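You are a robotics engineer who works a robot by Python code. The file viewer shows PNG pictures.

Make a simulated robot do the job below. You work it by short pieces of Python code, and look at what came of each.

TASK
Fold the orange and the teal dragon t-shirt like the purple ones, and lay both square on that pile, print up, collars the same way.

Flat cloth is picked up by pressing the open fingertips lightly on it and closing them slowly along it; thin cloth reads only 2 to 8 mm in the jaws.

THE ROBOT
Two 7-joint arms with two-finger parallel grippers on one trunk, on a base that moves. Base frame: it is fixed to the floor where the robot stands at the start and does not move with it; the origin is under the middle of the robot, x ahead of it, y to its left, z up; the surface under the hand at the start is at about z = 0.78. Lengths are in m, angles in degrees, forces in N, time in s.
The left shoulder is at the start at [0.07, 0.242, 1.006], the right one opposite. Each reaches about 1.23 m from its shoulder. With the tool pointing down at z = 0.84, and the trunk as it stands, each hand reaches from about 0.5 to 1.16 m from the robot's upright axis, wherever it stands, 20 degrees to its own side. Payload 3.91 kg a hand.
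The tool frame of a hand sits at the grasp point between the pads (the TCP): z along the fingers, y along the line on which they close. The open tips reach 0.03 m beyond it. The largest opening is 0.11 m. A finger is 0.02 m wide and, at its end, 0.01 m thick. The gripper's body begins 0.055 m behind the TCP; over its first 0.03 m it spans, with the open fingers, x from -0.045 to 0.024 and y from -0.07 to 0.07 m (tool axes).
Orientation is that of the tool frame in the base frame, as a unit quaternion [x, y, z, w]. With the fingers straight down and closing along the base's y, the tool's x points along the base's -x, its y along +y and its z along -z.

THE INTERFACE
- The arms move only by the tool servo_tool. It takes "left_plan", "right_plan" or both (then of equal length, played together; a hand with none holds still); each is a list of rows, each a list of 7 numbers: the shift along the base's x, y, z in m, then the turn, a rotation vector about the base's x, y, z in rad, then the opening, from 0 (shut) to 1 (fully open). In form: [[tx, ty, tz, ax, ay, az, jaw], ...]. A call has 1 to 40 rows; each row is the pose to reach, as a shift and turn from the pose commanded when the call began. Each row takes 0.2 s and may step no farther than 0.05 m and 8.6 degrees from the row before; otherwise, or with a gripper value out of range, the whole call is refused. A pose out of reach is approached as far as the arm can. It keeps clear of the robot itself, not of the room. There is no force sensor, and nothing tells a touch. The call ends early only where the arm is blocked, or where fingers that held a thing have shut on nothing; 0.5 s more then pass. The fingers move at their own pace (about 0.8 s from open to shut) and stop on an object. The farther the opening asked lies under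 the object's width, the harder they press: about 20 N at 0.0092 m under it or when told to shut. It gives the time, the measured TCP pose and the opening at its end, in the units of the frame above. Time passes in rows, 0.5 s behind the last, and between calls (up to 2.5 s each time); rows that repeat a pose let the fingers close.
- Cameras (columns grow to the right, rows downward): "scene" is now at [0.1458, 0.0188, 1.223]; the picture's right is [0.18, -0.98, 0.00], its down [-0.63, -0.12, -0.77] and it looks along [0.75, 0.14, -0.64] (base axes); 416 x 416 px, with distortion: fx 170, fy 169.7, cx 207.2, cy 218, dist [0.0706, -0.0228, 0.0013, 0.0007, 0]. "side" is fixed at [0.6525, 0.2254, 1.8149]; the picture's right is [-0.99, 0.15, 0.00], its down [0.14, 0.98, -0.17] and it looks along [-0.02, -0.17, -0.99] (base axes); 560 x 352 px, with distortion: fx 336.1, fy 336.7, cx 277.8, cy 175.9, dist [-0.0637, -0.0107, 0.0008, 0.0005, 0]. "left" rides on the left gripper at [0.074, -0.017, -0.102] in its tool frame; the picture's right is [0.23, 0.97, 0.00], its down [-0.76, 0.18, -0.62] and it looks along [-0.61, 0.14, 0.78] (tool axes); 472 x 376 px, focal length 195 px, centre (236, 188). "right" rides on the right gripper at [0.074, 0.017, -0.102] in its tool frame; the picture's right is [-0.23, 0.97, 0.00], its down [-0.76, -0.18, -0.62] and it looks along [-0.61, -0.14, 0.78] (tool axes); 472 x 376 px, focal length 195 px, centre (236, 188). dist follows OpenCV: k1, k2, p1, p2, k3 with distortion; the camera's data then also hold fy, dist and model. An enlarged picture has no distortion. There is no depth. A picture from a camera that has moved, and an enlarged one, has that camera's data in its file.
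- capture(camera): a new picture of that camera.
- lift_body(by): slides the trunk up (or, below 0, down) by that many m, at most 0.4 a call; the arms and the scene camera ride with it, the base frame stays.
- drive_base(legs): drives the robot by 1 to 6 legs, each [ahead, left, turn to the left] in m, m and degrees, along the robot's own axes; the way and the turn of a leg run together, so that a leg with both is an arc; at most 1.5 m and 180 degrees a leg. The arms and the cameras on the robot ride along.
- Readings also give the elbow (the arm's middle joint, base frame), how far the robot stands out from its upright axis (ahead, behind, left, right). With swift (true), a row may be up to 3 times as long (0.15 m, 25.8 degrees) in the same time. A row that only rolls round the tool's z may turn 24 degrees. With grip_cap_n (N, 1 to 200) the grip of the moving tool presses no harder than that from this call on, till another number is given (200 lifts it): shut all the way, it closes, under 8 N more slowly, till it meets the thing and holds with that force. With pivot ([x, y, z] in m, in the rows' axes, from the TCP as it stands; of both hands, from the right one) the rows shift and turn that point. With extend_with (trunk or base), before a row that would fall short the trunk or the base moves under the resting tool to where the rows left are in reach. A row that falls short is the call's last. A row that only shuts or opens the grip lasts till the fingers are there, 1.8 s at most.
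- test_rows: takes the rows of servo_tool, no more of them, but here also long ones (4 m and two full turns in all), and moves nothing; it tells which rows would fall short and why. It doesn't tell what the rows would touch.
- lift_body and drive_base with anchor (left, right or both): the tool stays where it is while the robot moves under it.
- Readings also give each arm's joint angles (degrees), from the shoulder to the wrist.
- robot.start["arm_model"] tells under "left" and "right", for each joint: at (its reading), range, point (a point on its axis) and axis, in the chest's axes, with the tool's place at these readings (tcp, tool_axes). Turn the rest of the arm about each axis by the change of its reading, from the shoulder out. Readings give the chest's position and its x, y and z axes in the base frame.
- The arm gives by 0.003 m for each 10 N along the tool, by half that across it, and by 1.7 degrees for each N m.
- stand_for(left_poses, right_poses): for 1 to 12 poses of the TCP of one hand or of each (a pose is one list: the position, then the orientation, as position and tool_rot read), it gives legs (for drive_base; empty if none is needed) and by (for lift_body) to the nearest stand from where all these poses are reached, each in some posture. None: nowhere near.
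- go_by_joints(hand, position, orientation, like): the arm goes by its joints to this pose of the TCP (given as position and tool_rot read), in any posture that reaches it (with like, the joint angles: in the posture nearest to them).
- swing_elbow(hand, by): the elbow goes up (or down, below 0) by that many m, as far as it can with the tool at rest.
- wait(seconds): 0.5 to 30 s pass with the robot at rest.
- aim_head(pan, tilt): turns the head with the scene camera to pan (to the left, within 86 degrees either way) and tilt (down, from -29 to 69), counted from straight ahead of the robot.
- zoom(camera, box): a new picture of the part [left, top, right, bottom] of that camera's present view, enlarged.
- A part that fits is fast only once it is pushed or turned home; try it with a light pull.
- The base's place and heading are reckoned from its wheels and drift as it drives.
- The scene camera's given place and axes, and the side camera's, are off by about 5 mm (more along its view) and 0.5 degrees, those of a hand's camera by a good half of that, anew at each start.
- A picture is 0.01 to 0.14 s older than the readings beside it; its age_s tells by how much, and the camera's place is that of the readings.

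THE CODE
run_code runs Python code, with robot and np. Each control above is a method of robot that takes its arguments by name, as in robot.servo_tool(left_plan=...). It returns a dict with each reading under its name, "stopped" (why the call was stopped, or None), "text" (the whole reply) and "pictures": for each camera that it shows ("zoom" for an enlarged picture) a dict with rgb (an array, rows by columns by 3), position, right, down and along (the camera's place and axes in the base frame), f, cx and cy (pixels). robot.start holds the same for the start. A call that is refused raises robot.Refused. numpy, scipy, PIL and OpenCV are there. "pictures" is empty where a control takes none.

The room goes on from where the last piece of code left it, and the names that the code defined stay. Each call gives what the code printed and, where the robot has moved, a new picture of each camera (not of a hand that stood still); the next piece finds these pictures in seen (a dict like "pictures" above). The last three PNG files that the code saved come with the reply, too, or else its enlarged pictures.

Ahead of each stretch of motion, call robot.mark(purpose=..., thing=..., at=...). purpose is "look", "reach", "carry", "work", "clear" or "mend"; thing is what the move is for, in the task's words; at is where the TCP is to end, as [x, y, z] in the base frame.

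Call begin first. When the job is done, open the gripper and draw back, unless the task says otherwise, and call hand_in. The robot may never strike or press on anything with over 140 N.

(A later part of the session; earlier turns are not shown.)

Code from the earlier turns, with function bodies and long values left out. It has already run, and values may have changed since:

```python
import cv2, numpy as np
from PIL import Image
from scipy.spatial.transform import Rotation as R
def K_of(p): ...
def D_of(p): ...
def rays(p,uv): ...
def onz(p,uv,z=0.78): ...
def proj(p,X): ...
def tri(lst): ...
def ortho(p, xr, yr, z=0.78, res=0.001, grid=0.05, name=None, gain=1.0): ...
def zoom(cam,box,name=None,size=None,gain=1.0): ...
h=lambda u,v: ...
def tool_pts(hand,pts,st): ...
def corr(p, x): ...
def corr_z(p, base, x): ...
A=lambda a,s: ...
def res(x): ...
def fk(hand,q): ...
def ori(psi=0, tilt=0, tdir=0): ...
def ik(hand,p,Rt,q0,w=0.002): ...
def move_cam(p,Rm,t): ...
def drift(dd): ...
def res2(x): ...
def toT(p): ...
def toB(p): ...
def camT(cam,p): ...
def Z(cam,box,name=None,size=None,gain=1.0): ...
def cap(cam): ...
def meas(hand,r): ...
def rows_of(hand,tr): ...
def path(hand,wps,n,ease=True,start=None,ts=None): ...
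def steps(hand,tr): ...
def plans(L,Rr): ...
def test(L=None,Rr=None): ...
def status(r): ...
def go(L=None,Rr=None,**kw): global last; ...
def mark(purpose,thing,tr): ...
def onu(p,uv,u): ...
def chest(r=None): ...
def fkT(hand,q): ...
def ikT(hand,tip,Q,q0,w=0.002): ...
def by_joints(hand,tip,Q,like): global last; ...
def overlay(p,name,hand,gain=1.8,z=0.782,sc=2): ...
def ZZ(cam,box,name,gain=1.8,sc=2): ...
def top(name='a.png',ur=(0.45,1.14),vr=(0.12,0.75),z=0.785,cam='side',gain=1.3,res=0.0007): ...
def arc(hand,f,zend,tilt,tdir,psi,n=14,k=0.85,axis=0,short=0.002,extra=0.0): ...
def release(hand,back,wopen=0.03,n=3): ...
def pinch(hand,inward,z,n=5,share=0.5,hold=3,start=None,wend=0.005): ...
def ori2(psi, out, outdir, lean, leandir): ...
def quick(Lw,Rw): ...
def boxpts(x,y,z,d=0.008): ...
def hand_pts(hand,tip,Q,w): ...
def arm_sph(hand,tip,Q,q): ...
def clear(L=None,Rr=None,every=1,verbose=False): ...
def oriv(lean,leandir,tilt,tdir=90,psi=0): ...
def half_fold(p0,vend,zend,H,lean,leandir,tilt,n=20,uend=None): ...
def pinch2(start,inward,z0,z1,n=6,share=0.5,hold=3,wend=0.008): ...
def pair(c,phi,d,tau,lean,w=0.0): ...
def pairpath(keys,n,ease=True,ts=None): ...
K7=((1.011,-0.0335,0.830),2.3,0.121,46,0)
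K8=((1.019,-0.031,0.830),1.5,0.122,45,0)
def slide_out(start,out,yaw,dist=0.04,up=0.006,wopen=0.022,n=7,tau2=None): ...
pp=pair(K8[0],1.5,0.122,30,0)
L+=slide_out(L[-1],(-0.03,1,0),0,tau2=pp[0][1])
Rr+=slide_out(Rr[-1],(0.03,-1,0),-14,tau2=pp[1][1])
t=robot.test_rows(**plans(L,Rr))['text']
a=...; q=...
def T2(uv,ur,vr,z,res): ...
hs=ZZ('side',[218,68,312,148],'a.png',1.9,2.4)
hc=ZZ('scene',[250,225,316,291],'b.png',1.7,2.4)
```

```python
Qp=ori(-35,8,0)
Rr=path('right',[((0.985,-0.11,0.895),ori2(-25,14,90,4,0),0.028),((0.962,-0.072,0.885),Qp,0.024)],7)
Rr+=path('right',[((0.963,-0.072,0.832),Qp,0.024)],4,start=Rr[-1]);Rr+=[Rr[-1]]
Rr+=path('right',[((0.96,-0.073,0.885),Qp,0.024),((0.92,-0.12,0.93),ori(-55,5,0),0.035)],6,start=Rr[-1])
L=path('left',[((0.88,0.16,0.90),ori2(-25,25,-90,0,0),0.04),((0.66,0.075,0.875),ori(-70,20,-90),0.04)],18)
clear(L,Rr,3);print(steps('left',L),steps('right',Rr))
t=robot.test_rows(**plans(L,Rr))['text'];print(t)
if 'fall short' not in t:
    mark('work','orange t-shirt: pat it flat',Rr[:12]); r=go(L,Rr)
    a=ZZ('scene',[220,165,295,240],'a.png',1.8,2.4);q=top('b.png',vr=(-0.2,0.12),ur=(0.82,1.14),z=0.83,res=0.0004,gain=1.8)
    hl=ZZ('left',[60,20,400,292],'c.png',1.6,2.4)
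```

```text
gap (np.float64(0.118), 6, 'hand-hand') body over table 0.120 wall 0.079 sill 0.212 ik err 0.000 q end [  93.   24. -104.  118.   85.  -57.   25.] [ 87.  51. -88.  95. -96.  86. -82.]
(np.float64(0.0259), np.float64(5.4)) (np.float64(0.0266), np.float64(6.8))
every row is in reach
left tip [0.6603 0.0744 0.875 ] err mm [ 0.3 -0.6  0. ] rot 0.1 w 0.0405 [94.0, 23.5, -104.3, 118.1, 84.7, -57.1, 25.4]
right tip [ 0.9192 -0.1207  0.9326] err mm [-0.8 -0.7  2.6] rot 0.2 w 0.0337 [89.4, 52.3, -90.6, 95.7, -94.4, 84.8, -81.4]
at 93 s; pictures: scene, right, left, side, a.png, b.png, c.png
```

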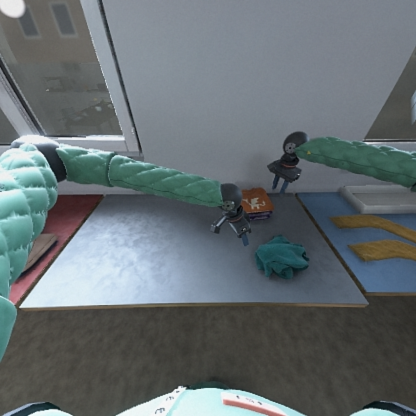

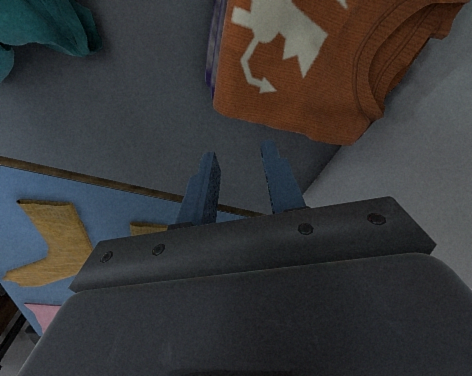

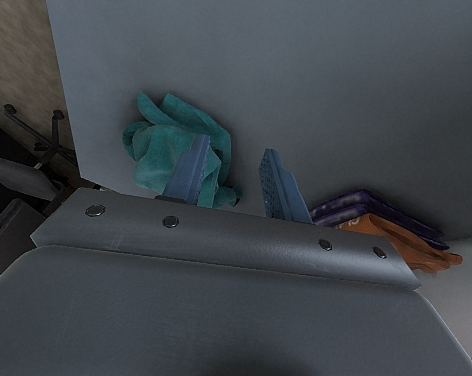

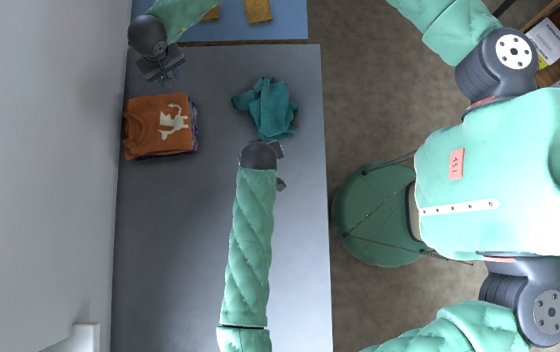

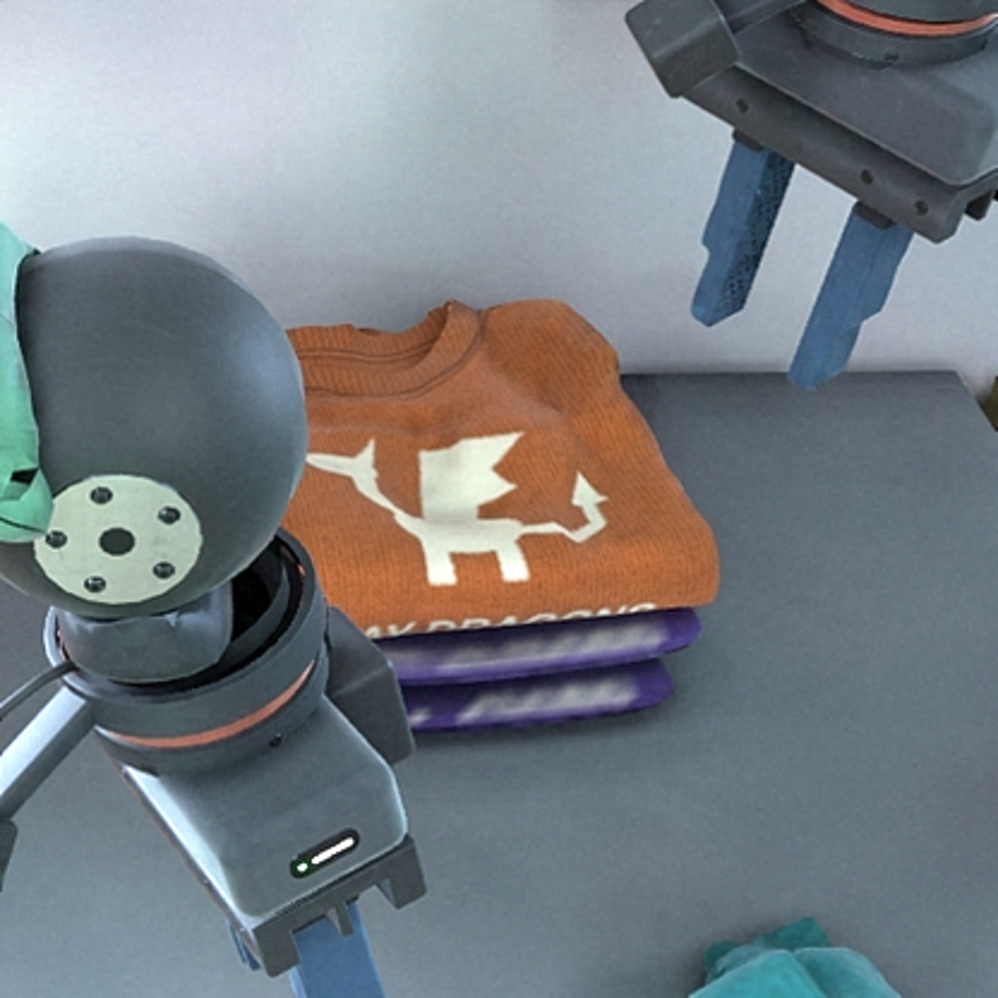

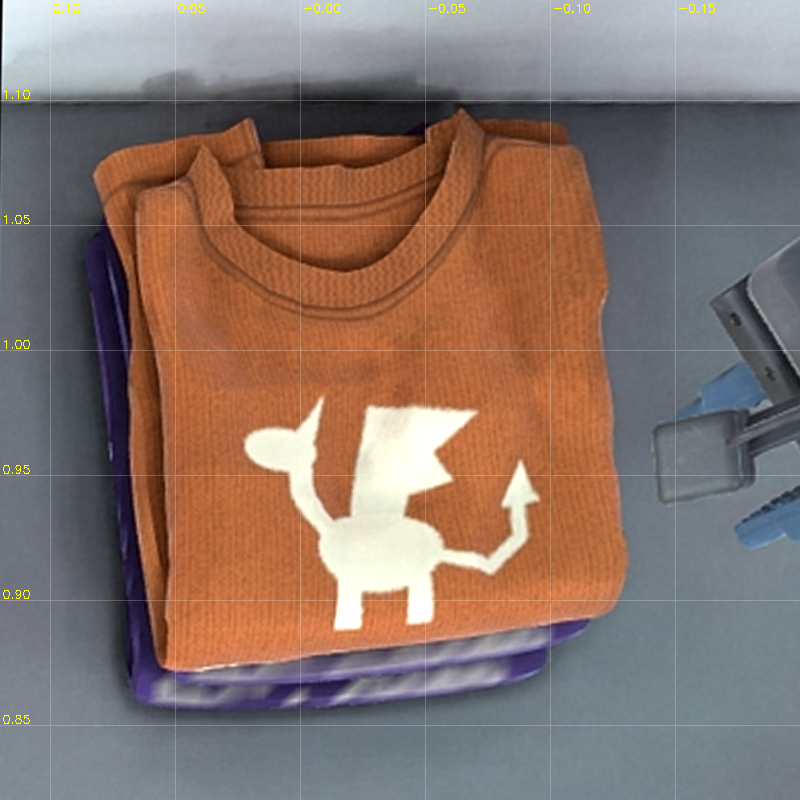

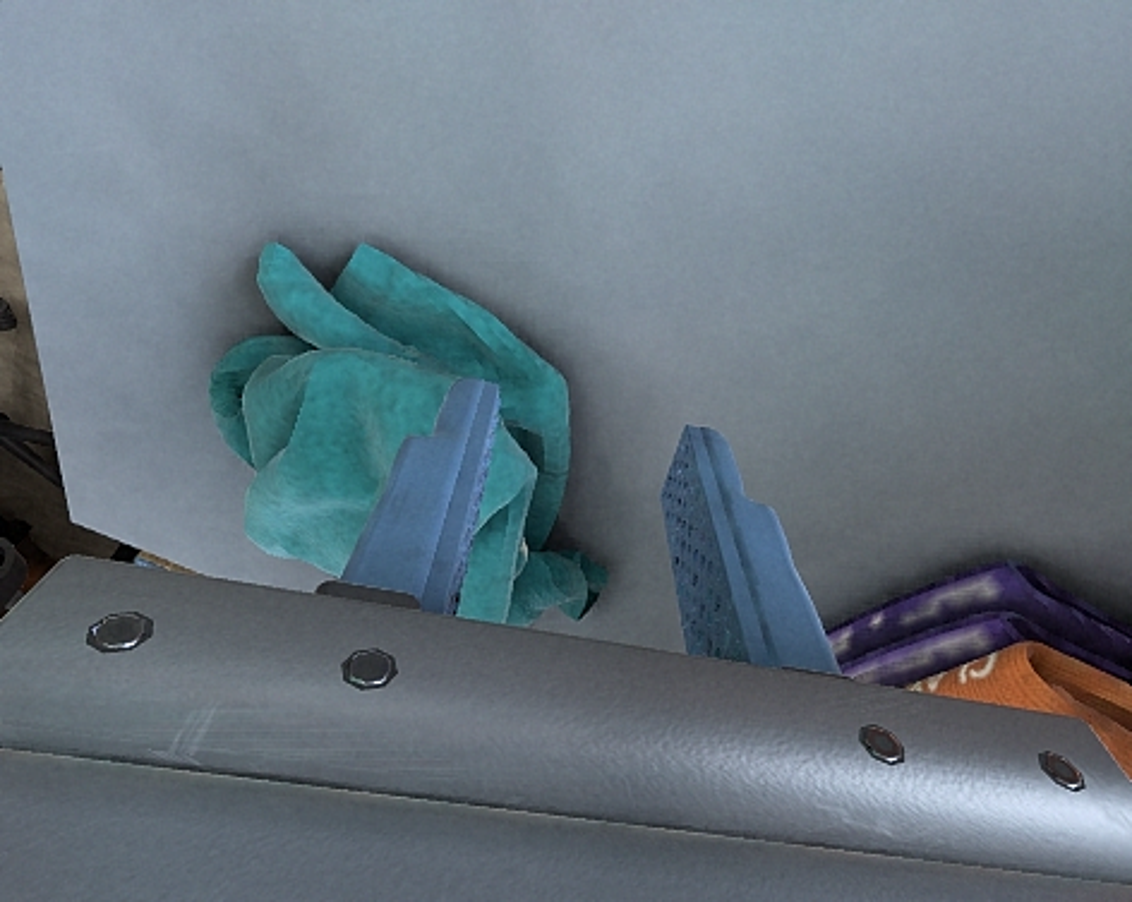

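```python
for n,s_,d_ in [('wing tip',(524,432),(478,410)),('tail',(578,470),(521,459))]:
    print(n,*tri([(a,A(s_,2.4)),(q,proj(q,T2(d_,(0.82,1.14),(-0.2,0.12),0.83,0.0004))[0])]))
hl=ZZ('left',[115,80,265,215],'a.png',2.2,2.4)
hr=ZZ('right',[0,0,130,100],'b.png',2.8,2.0)
pl_=ZZ('left',[300,175,472,300],'c.png',2.0,2.0)
```

```text
wing tip [ 0.9649 -0.0586  0.8606] [array([ 0.8358, -0.1639]), array([-0.0388,  0.8749])]
tail [ 0.9481 -0.0776  0.8541] [array([ 1.0962, -0.2101]), array([-0.0628,  1.1206])]
at 93 s; pictures: a.png, b.png, c.png
```

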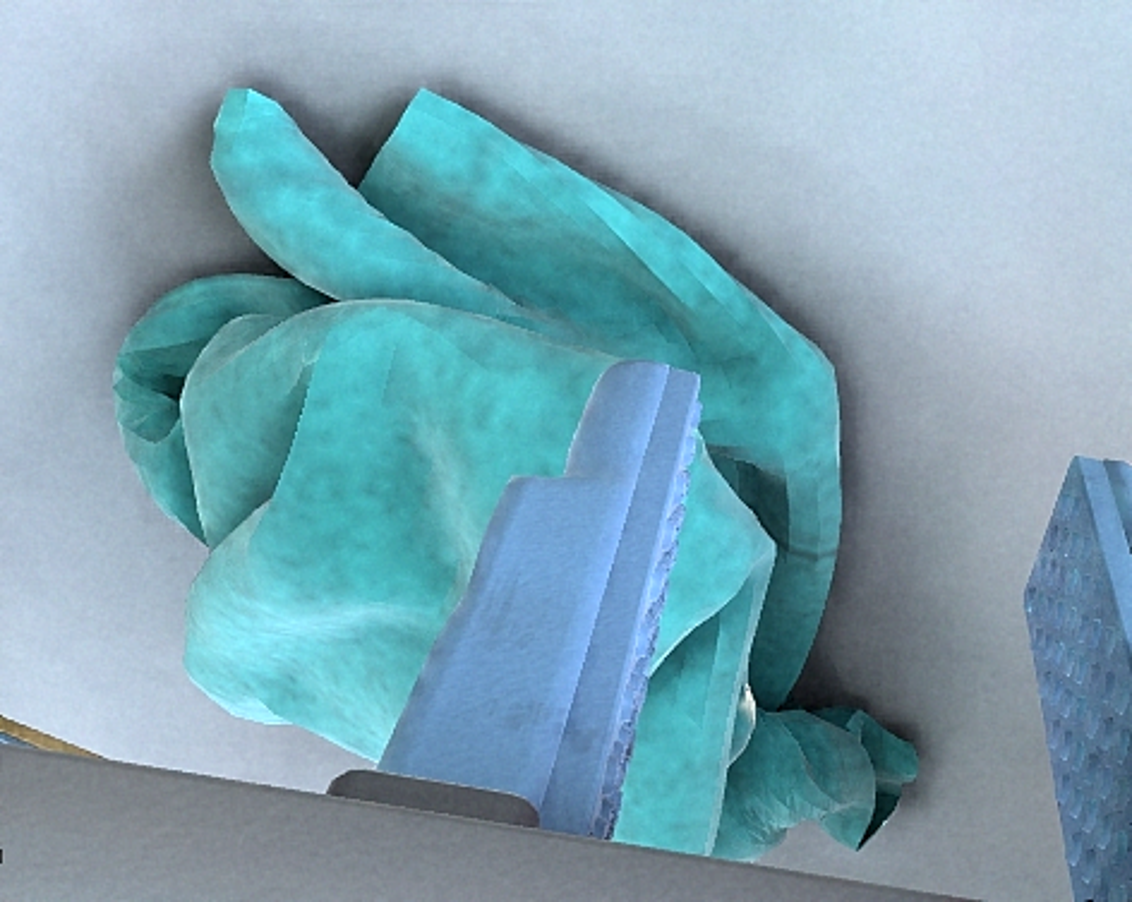

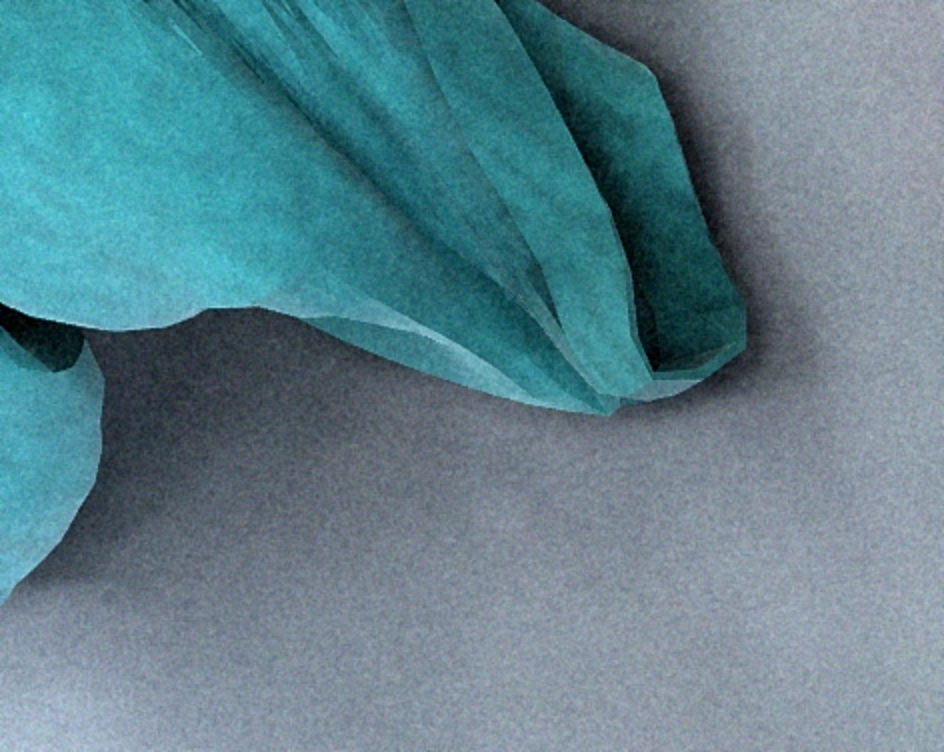

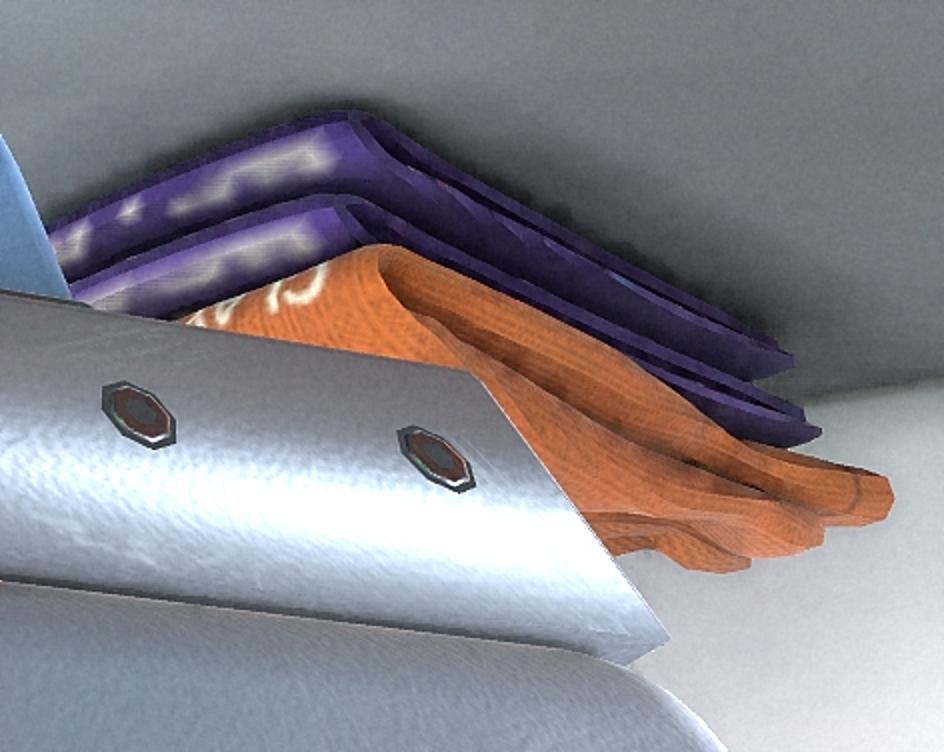

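```python
F=lambda *x:A(x,2.4)
for n,obs in [('tip',[(hs,F(907,755)),(hl,F(423,88)),(hc,F(135,686))]),('bend',[(hs,F(625,738)),(hl,F(834,368))]),('seam edge',[(hs,F(543,600)),(hl,F(838,557))]),
 ('overA',[(hs,F(612,660)),(hl,F(775,545)),(hc,F(172,311))]),('fold2 corner',[(hs,F(500,372)),(hc,F(455,183))]),
 ('tube top corner',[(hs,F(331,308)),(hl,F(858,850)),(hc,F(480,144))]),('tube top corner R',[(hs,F(331,308)),(hr,A((655,378),2))]),
 ('small tube',[(hs,F(990,688)),(hl,F(242,89)),(hc,F(258,792))]),
 ('lump',[(hs,F(548,233)),(hc,F(622,272))]),('Rsleeve a',[(hs,F(645,95)),(hc,F(778,297))]),('Rsleeve b',[(hs,F(660,150)),(hc,F(762,328))]),('Rsleeve c',[(hs,F(551,213)),(hc,F(622,274))]),('Rsleeve d',[(hs,F(765,103)),(hc,F(888,538))]),('hem R far',[(hs,F(680,112)),(hc,F(818,350))]),('hem R near',[(hs,F(876,147)),(hc,F(876,600))])]:
    X,e=tri(obs);print(n,X,np.abs(e).max().round(1))
```

```text
tip [0.5847 0.0174 0.7849] 2.7
bend [0.6697 0.0103 0.7834] 1.0
seam edge [ 0.695  -0.032   0.7881] 2.7
overA [ 0.6727 -0.0025  0.8231] 6.4
fold2 corner [ 0.7015 -0.0836  0.8469] 1.7
tube top corner [ 0.758  -0.1226  0.8006] 1.3
tube top corner R [ 0.7584 -0.1252  0.7936] 1.5
small tube [ 0.5573 -0.0064  0.7812] 2.6
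lump [ 0.6893 -0.1349  0.8232] 1.4
Rsleeve a [ 0.6594 -0.1613  0.8496] 8.7
Rsleeve b [ 0.6545 -0.1526  0.8422] 0.5
Rsleeve c [ 0.6888 -0.1379  0.8234] 6.3
Rsleeve d [ 0.6234 -0.1918  0.7913] 0.3
hem R far [ 0.6485 -0.1654  0.8404] 0.4
hem R near [ 0.5898 -0.1653  0.8147] 0.7
at 93 s; pictures: none, as the robot has not moved
```

```python
Rr=path('right',[((0.82,-0.16,0.93),ori(-110,3,0),0.04),((0.73,-0.165,0.895),ori(-160,0,0),0.045)],17)
clear(None,Rr,3);print(steps('right',Rr))
t=robot.test_rows(**plans(None,Rr))['text'];print(t)
if 'fall short' not in t:
    mark('reach','teal t-shirt, right shoulder',Rr); r=go(None,Rr)
    hr=ZZ('right',[90,20,370,240],'a.png',2.2,2.4)
```

```text
gap (np.float64(0.173), 16, 'hand-hand') body over table 0.145 wall 0.154 sill 0.368 ik err 0.000 q end [  94.   24. -104.  117.   85.  -57.   24.] [ 86.  68. -91. 118. -94.  86.  30.]
(np.float64(0.0151), np.float64(8.3))
every row is in reach
left tip [0.6603 0.0749 0.8751] err mm [ 0.3 -0.1  0.1] rot 0.1 w 0.0405 [94.5, 23.6, -104.6, 118.0, 85.3, -56.8, 25.1]
right tip [ 0.729  -0.1652  0.8978] err mm [-1.  -0.2  2.8] rot 0.2 w 0.0456 [86.2, 68.7, -91.0, 118.4, -93.8, 86.5, 29.8]
at 97 s; pictures: scene, right, side, a.png
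```

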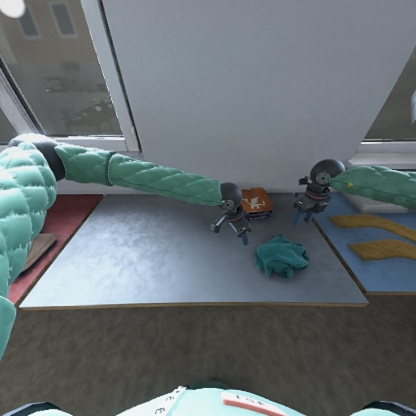

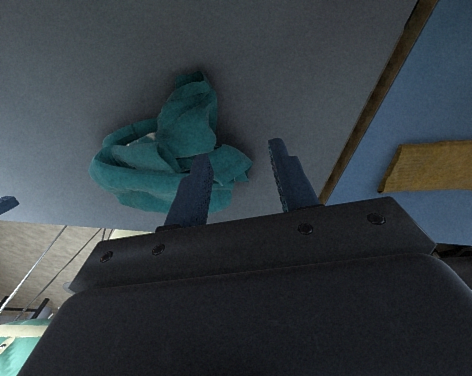

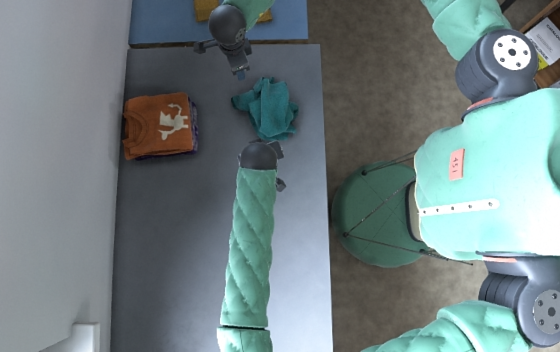

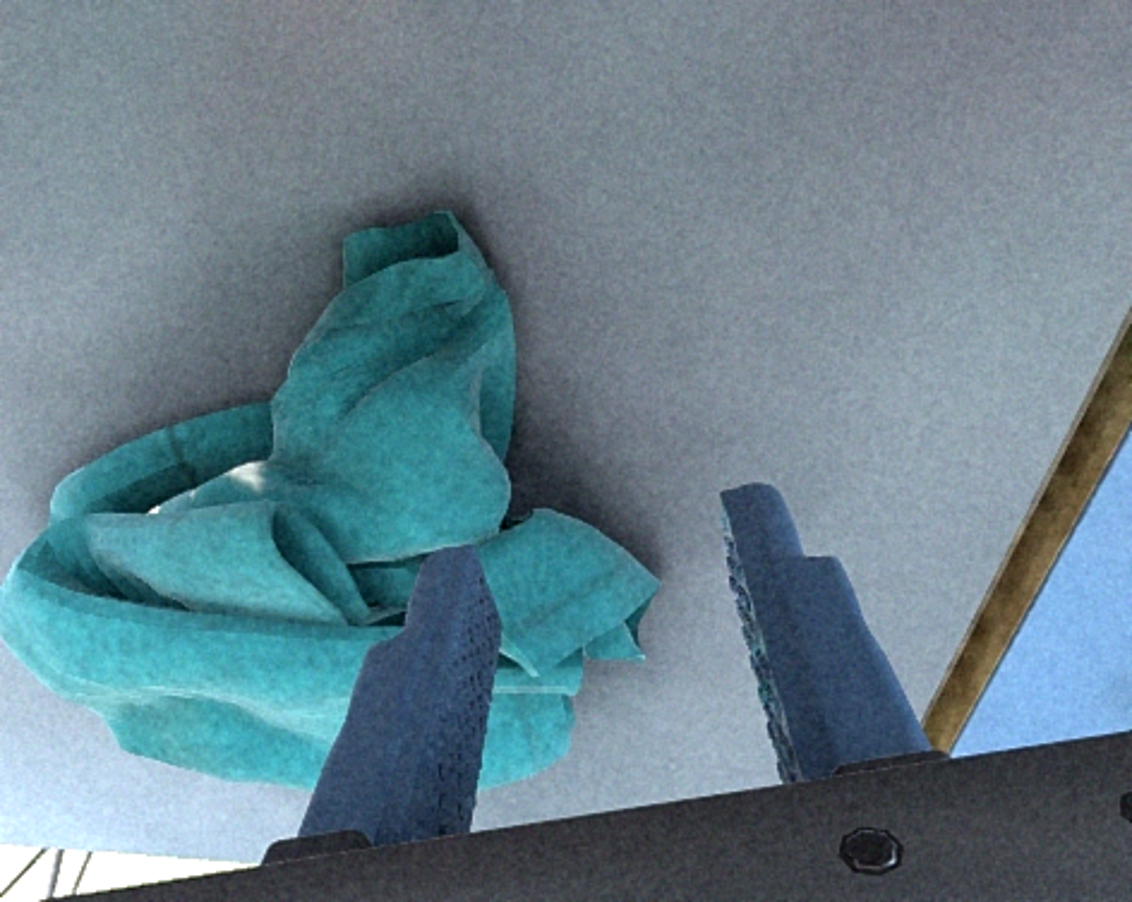

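```python
print(onz(hr,[F(455,215),F(495,280),F(513,330),F(513,420),F(505,470),F(505,522)],0.787))
print(onz(hr,[F(173,430),F(268,405),F(53,495)],0.786))
for n,obs in [('lump',[(hs,F(548,233)),(hr,F(508,490))]),('Ra',[(hs,F(645,95)),(hr,F(659,581))]),('Rb',[(hs,F(660,150)),(hr,F(535,677))]),('Rc',[(hs,F(551,213)),(hr,F(540,509))]),('Rd',[(hs,F(765,103)),(hr,F(645,659))])]:
    X,e=tri(obs);print(n,X,np.abs(e).max().round(1))
def enh(p,name,sc=2.4,lo=1,hi=99.5):
    im=p['rgb'].astype(np.float32); g=cv2.GaussianBlur(im,(0,0),0.8); m=(g[...,1]>g[...,0]*1.4)
    l,h_=np.percentile(g[...,1][m],[lo,hi]) if m.any() else (0,255)
    o=np.clip((g-l*0.5)/(h_-l*0.5),0,1)**0.85*255
    Image.fromarray(o.astype(np.uint8)).resize((int(im.shape[1]*sc),int(im.shape[0]*sc)),Image.BICUBIC).save(name)
def avgZ(cam,box,n=4):
    ps=[Z(cam,box) for _ in range(n)]; p=dict(ps[-1]); p['rgb']=np.mean([x['rgb'] for x in ps],0); return p
h5=avgZ('right',[150,60,265,190]);enh(h5,'a.png')
```

```text
[[ 0.7672 -0.1222  0.787 ]
 [ 0.7526 -0.1337  0.787 ]
 [ 0.7399 -0.1395  0.787 ]
 [ 0.7133 -0.1411  0.787 ]
 [ 0.6965 -0.1395  0.787 ]
 [ 0.6778 -0.1406  0.787 ]]
[[ 0.6966 -0.0341  0.786 ]
 [ 0.7084 -0.0651  0.786 ]
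 [ 0.6688  0.0104  0.786 ]]
lump [ 0.6929 -0.1438  0.7993] 3.5
Ra [ 0.6611 -0.1971  0.7873] 0.4
Rb [ 0.6542 -0.1549  0.8397] 1.2
Rc [ 0.6901 -0.1525  0.7998] 0.5
Rd [ 0.623  -0.1976  0.7822] 1.3
at 97 s; pictures: a.png
```

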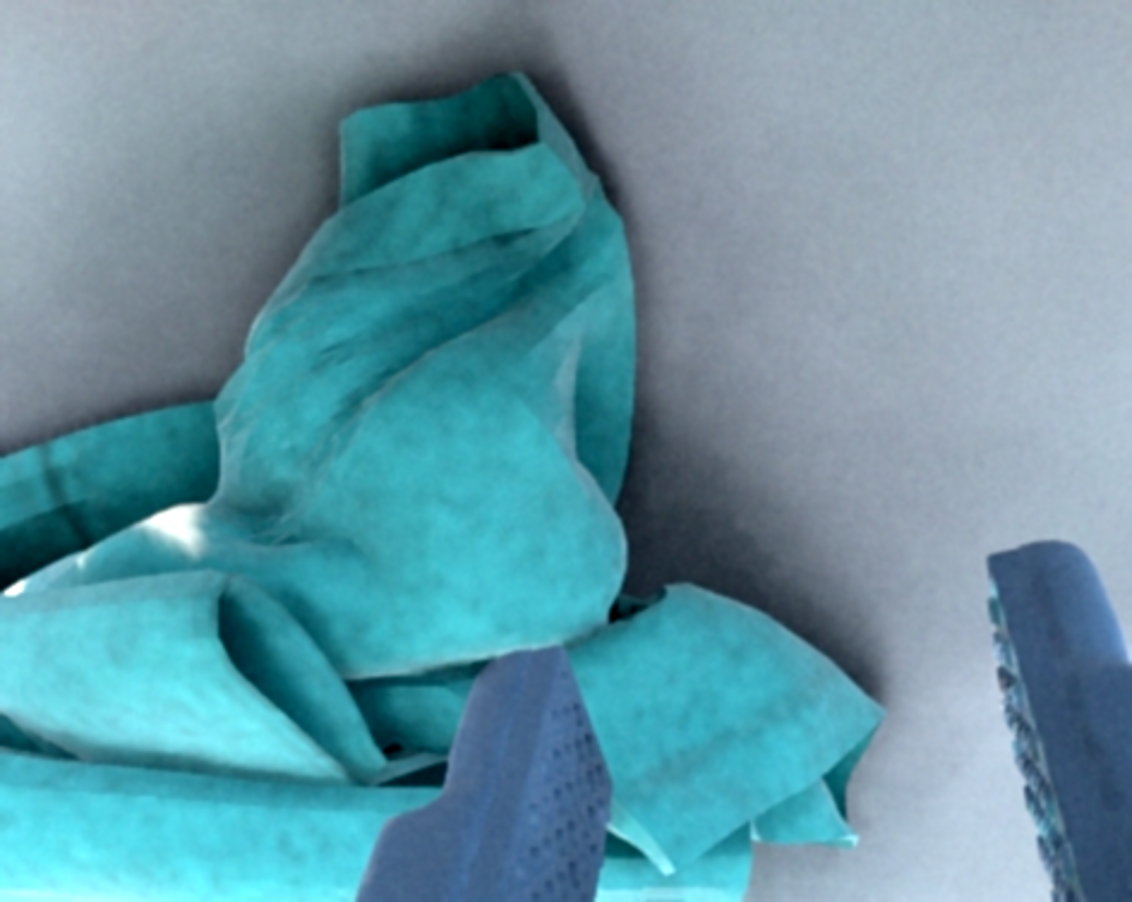

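```python
nL=np.array([0.90,0.43,0]);nL/=np.linalg.norm(nL);nR=np.array([0.05,-1,0]);nR/=np.linalg.norm(nR)
QLt=ori2(-64.5,10,205.5,24,-64.5);QRt=ori2(-177,14,93,0,0)
gL=np.array([0.688,-0.039,0.7875]);gR=np.array([0.722,-0.131,0.7838])
L=path('left',[(gL+nL*0.036+[0,0.03,0.06],QLt,0.03),(gL+nL*0.032+[0,0,0.016],QLt,0.03),(gL+nL*0.002+[0,0,0.011],QLt,0.03)],12,ts=[6,9,12])
Rr=path('right',[(gR+nR*0.03+[0,0,0.06],QRt,0.028),(gR+nR*0.026+[0,0,0.02],QRt,0.028),(gR+nR*0.002+[0,0,0.014],QRt,0.028)],12,ts=[6,9,12])
clear(L,Rr,2,True);print(steps('left',L),steps('right',Rr))
clear([(gL-nL*0.012,QLt,0.005)],[(gR-nR*0.011,QRt,0.005)])
t=robot.test_rows(**plans(L,Rr))['text'];print(t)
```

```text
0 hand-hand 0.164 [  94.   23. -104.  116.   86.  -56.   24.] [ 85.  68. -91. 117. -93.  85.  31.]
2 hand-hand 0.145 [  92.   22. -104.  112.   86.  -55.   24.] [ 84.  69. -91. 117. -91.  82.  34.]
4 hand-hand 0.125 [  91.   20. -103.  108.   85.  -52.   25.] [ 81.  71. -91. 116. -88.  76.  37.]
6 hand-hand 0.098 [  88.   16. -104.  105.   82.  -50.   28.] [ 79.  71. -92. 115. -88.  71.  39.]
8 hand-hand 0.074 [  87.   14. -105.  103.   80.  -49.   30.] [ 77.  70. -93. 114. -89.  70.  39.]
10 hand-hand 0.054 [  86.   13. -105.  104.   78.  -49.   32.] [ 77.  69. -93. 115. -90.  69.  41.]
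11 hand-hand 0.046 [  86.   13. -105.  105.   77.  -50.   33.] [ 77.  68. -93. 115. -90.  69.  42.]
gap (np.float64(0.046), 11, 'hand-hand') body over table 0.063 wall 0.292 sill 0.322 ik err 0.000 q end [  86.   13. -105.  105.   77.  -50.   33.] [ 77.  68. -93. 115. -90.  69.  42.]
(np.float64(0.0258), np.float64(2.1)) (np.float64(0.02), np.float64(4.9))
gap (np.float64(0.033), 0, 'hand-hand') body over table 0.052 wall 0.303 sill 0.319 ik err 0.000 q end [  85.   13. -105.  106.   75.  -50.   35.] [ 76.  67. -93. 115. -92.  68.  43.]
every row is in reach
at 97 s; pictures: scene, side
```

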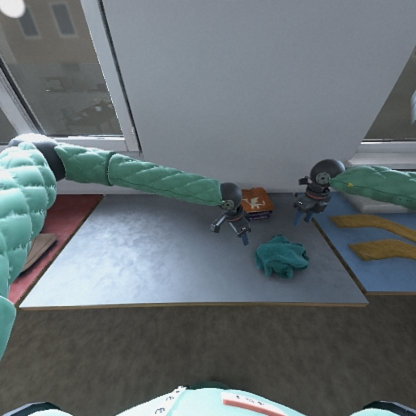

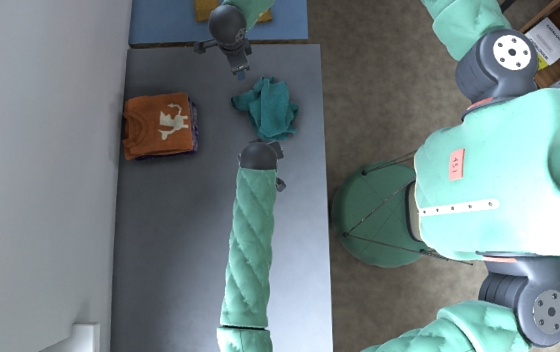

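```python
mark('reach','teal t-shirt, both shoulders',L); r=go(L,Rr)
def ov2(hand,name,box=[130,50,350,226],z=0.785):
    p=avgZ(hand,box,2); m=np.percentile(p['rgb'][...,1],95); overlay(p,name,hand,min(3,215/m),z=z); return p
a=ov2('left','a.png');b=ov2('right','b.png')
```

```text
left tip [ 0.6903 -0.038   0.7987] err mm [0.5 0.1 0.2] rot 0.1 w 0.0296 [86.3, 13.2, -105.3, 105.8, 76.6, -49.8, 34.2]
right tip [ 0.721  -0.1337  0.8006] err mm [-1.1 -0.7  2.8] rot 0.4 w 0.0286 [77.3, 69.1, -92.8, 115.8, -90.5, 69.5, 41.8]
at 100 s; pictures: scene, right, left, side, a.png, b.png
```

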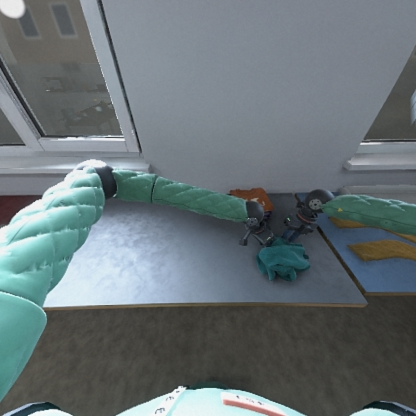

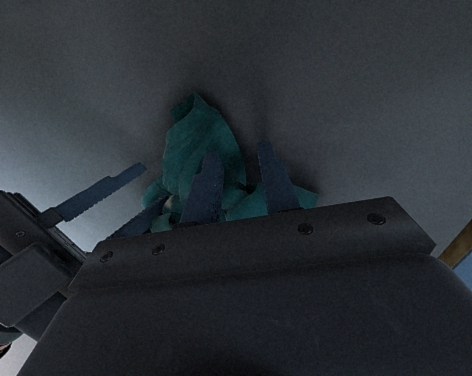

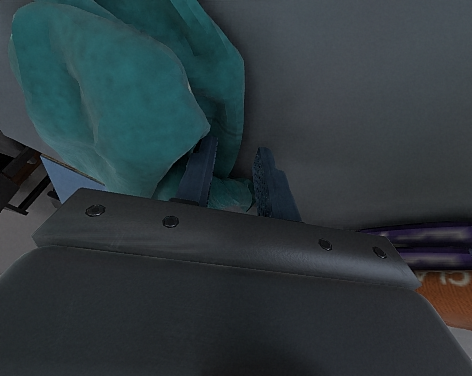

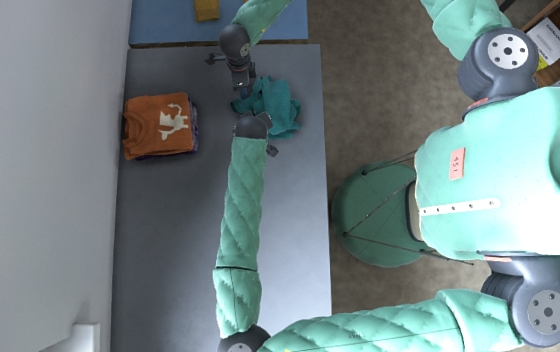

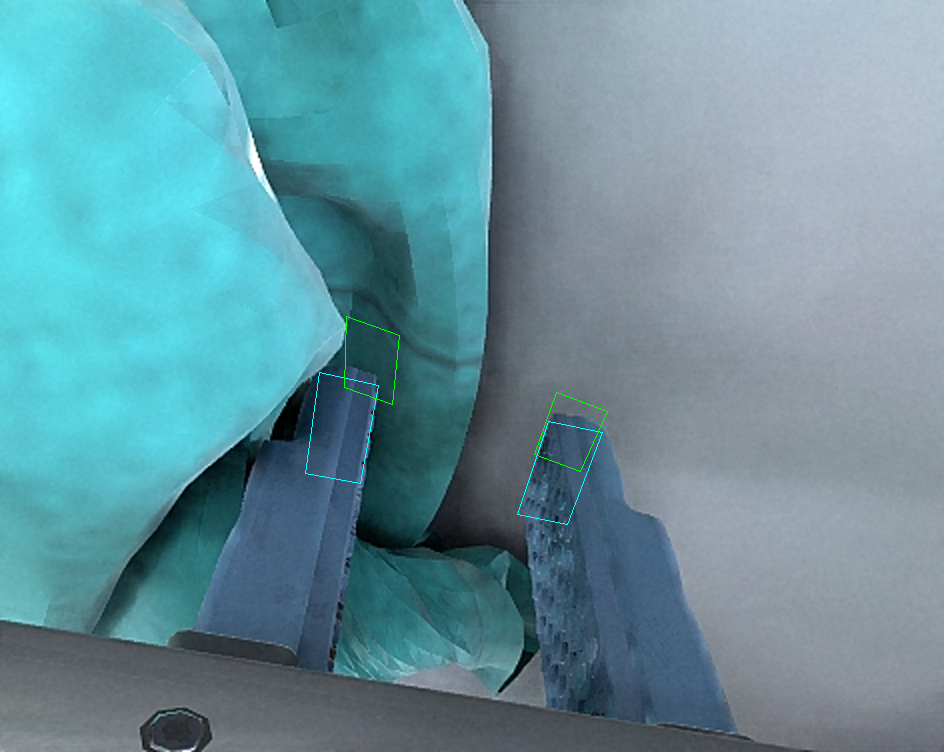

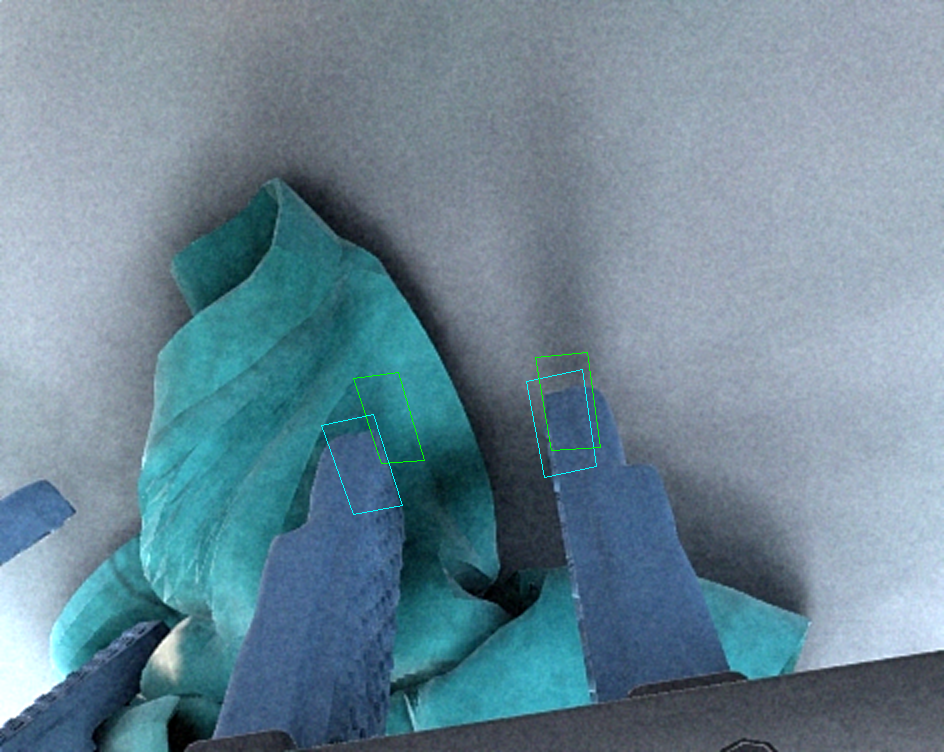

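```python
gL2=gL-nL*0.003+[0,0,-0.0005];gR2=gR+[-0.008,0.006,0]
L=path('left',[(gL2+[0,0,0.007],QLt,0.03),(gL2,QLt,0.03)],4);Rr=path('right',[(gR2+[0,0,0.009],QRt,0.028),(gR2,QRt,0.028)],4)
L+=pinch2(L[-1],-nL,0.787,0.7848,n=4,wend=0.005,share=0.45);Rr+=pinch2(Rr[-1],-nR,0.7838,0.7808,n=4,wend=0.005,share=0.45)
clear(L,Rr,3)
r=go(L,Rr)
a=ov2('left','a.png');b=ov2('right','b.png')
```

```text
gap (np.float64(0.025), 9, 'hand-hand') body over table 0.050 wall 0.306 sill 0.320 ik err 0.000 q end [  85.   12. -106.  106.   75.  -49.   36.] [ 76.  67. -94. 116. -93.  68.  44.]
left tip [ 0.6748 -0.046   0.786 ] err mm [-0.4 -0.9  1.2] rot 0.2 w 0.002 [85.8, 12.0, -106.3, 106.4, 74.2, -49.4, 37.0]
right tip [ 0.7122 -0.1155  0.7835] err mm [-1.3 -0.8  2.7] rot 0.4 w 0.0024 [75.8, 68.1, -93.1, 116.9, -92.3, 67.8, 44.3]
at 108 s; pictures: scene, right, left, side, a.png, b.png
```

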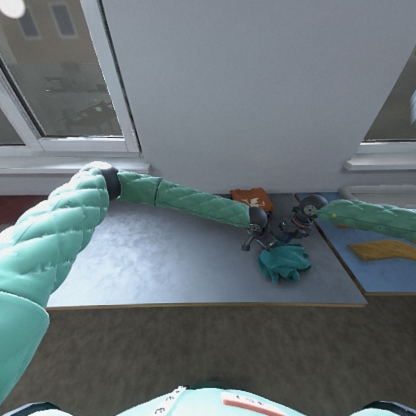

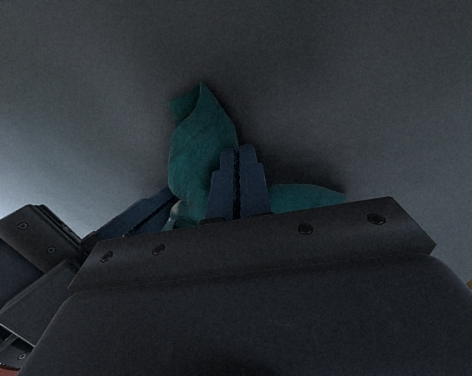

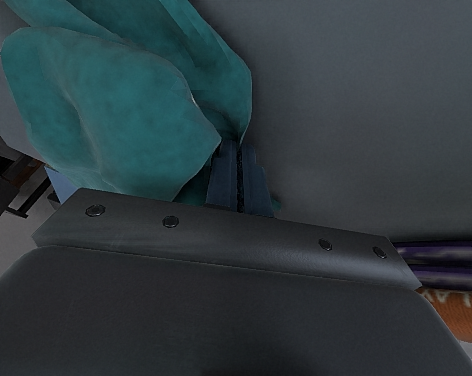

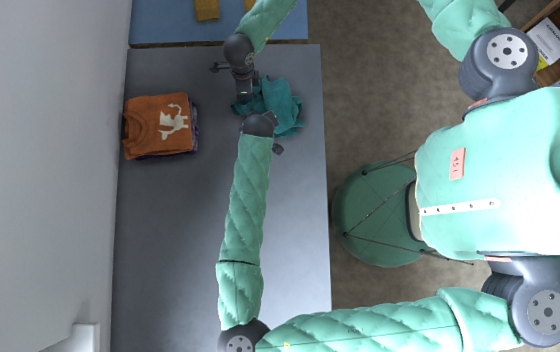

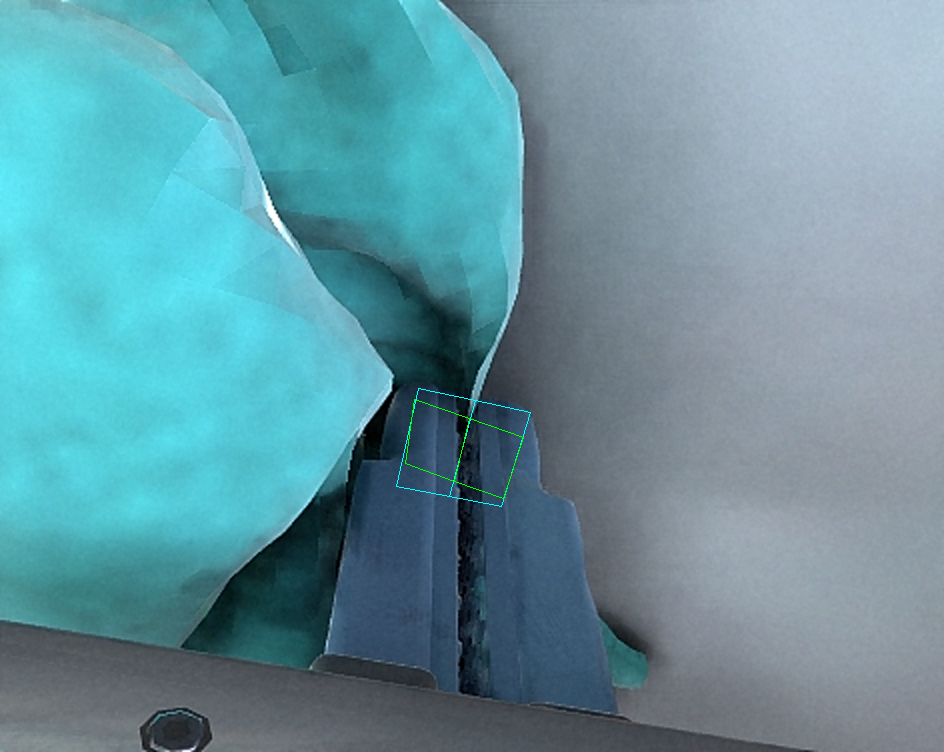

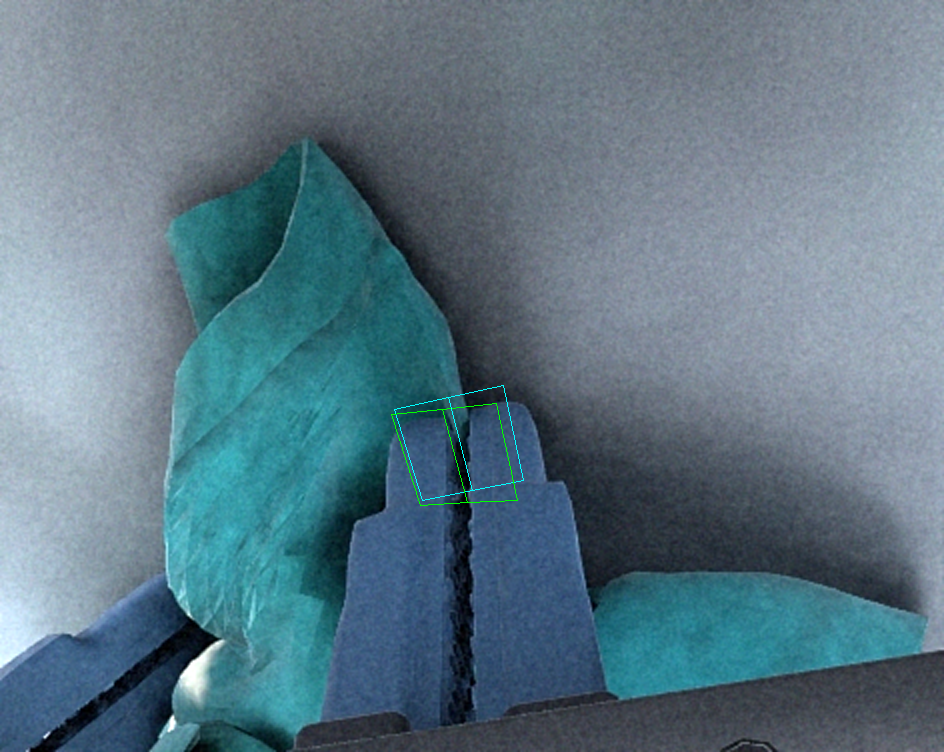

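```python
L=path('left',[((0.695,-0.02,0.815),ori2(-68,8,205,22,-70),0),((0.735,0.07,0.90),ori2(-82,0,0,18,-85),0),((0.75,0.135,0.98),ori2(-90,10,0,15,-90),0)],16,ts=[4,10,16])
Rr=path('right',[((0.72,-0.12,0.815),ori2(-162,14,100,0,0),0),((0.75,-0.09,0.90),ori2(-125,14,90,0,0),0),((0.755,-0.055,0.98),ori2(-95,10,0,12,90),0)],16,ts=[4,10,16])
clear(L,Rr,2);print(steps('left',L),steps('right',Rr))
t=robot.test_rows(**plans(L,Rr))['text'];print(t)
if 'fall short' not in t:
    mark('work','teal t-shirt: lift it by the shoulders to unfold it',L); r=go(L,Rr)
    a=ZZ('scene',[205,140,345,290],'a.png',1.6,2.4);b=ZZ('side',[170,50,330,190],'b.png',1.7)
```

```text
gap (np.float64(0.028), 0, 'hand-hand') body over table 0.054 wall 0.286 sill 0.322 ik err 0.000 q end [ 103.   29. -103.  115.   88.  -63.   -4.] [ 88.  63. -86. 121. -91.  78. -29.]
(np.float64(0.0323), np.float64(3.8)) (np.float64(0.0237), np.float64(8.4))
every row is in reach
left tip [0.7502 0.1345 0.98  ] err mm [ 0.2 -0.5 -0. ] rot 0.2 w 0.002 [103.7, 28.1, -103.1, 115.2, 88.6, -63.3, -3.1]
right tip [ 0.7543 -0.0559  0.9817] err mm [-0.7 -0.9  1.7] rot 0.3 w 0.0024 [87.9, 64.4, -84.6, 121.9, -91.3, 77.7, -28.2]
at 113 s; pictures: scene, right, left, side, a.png, b.png
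```

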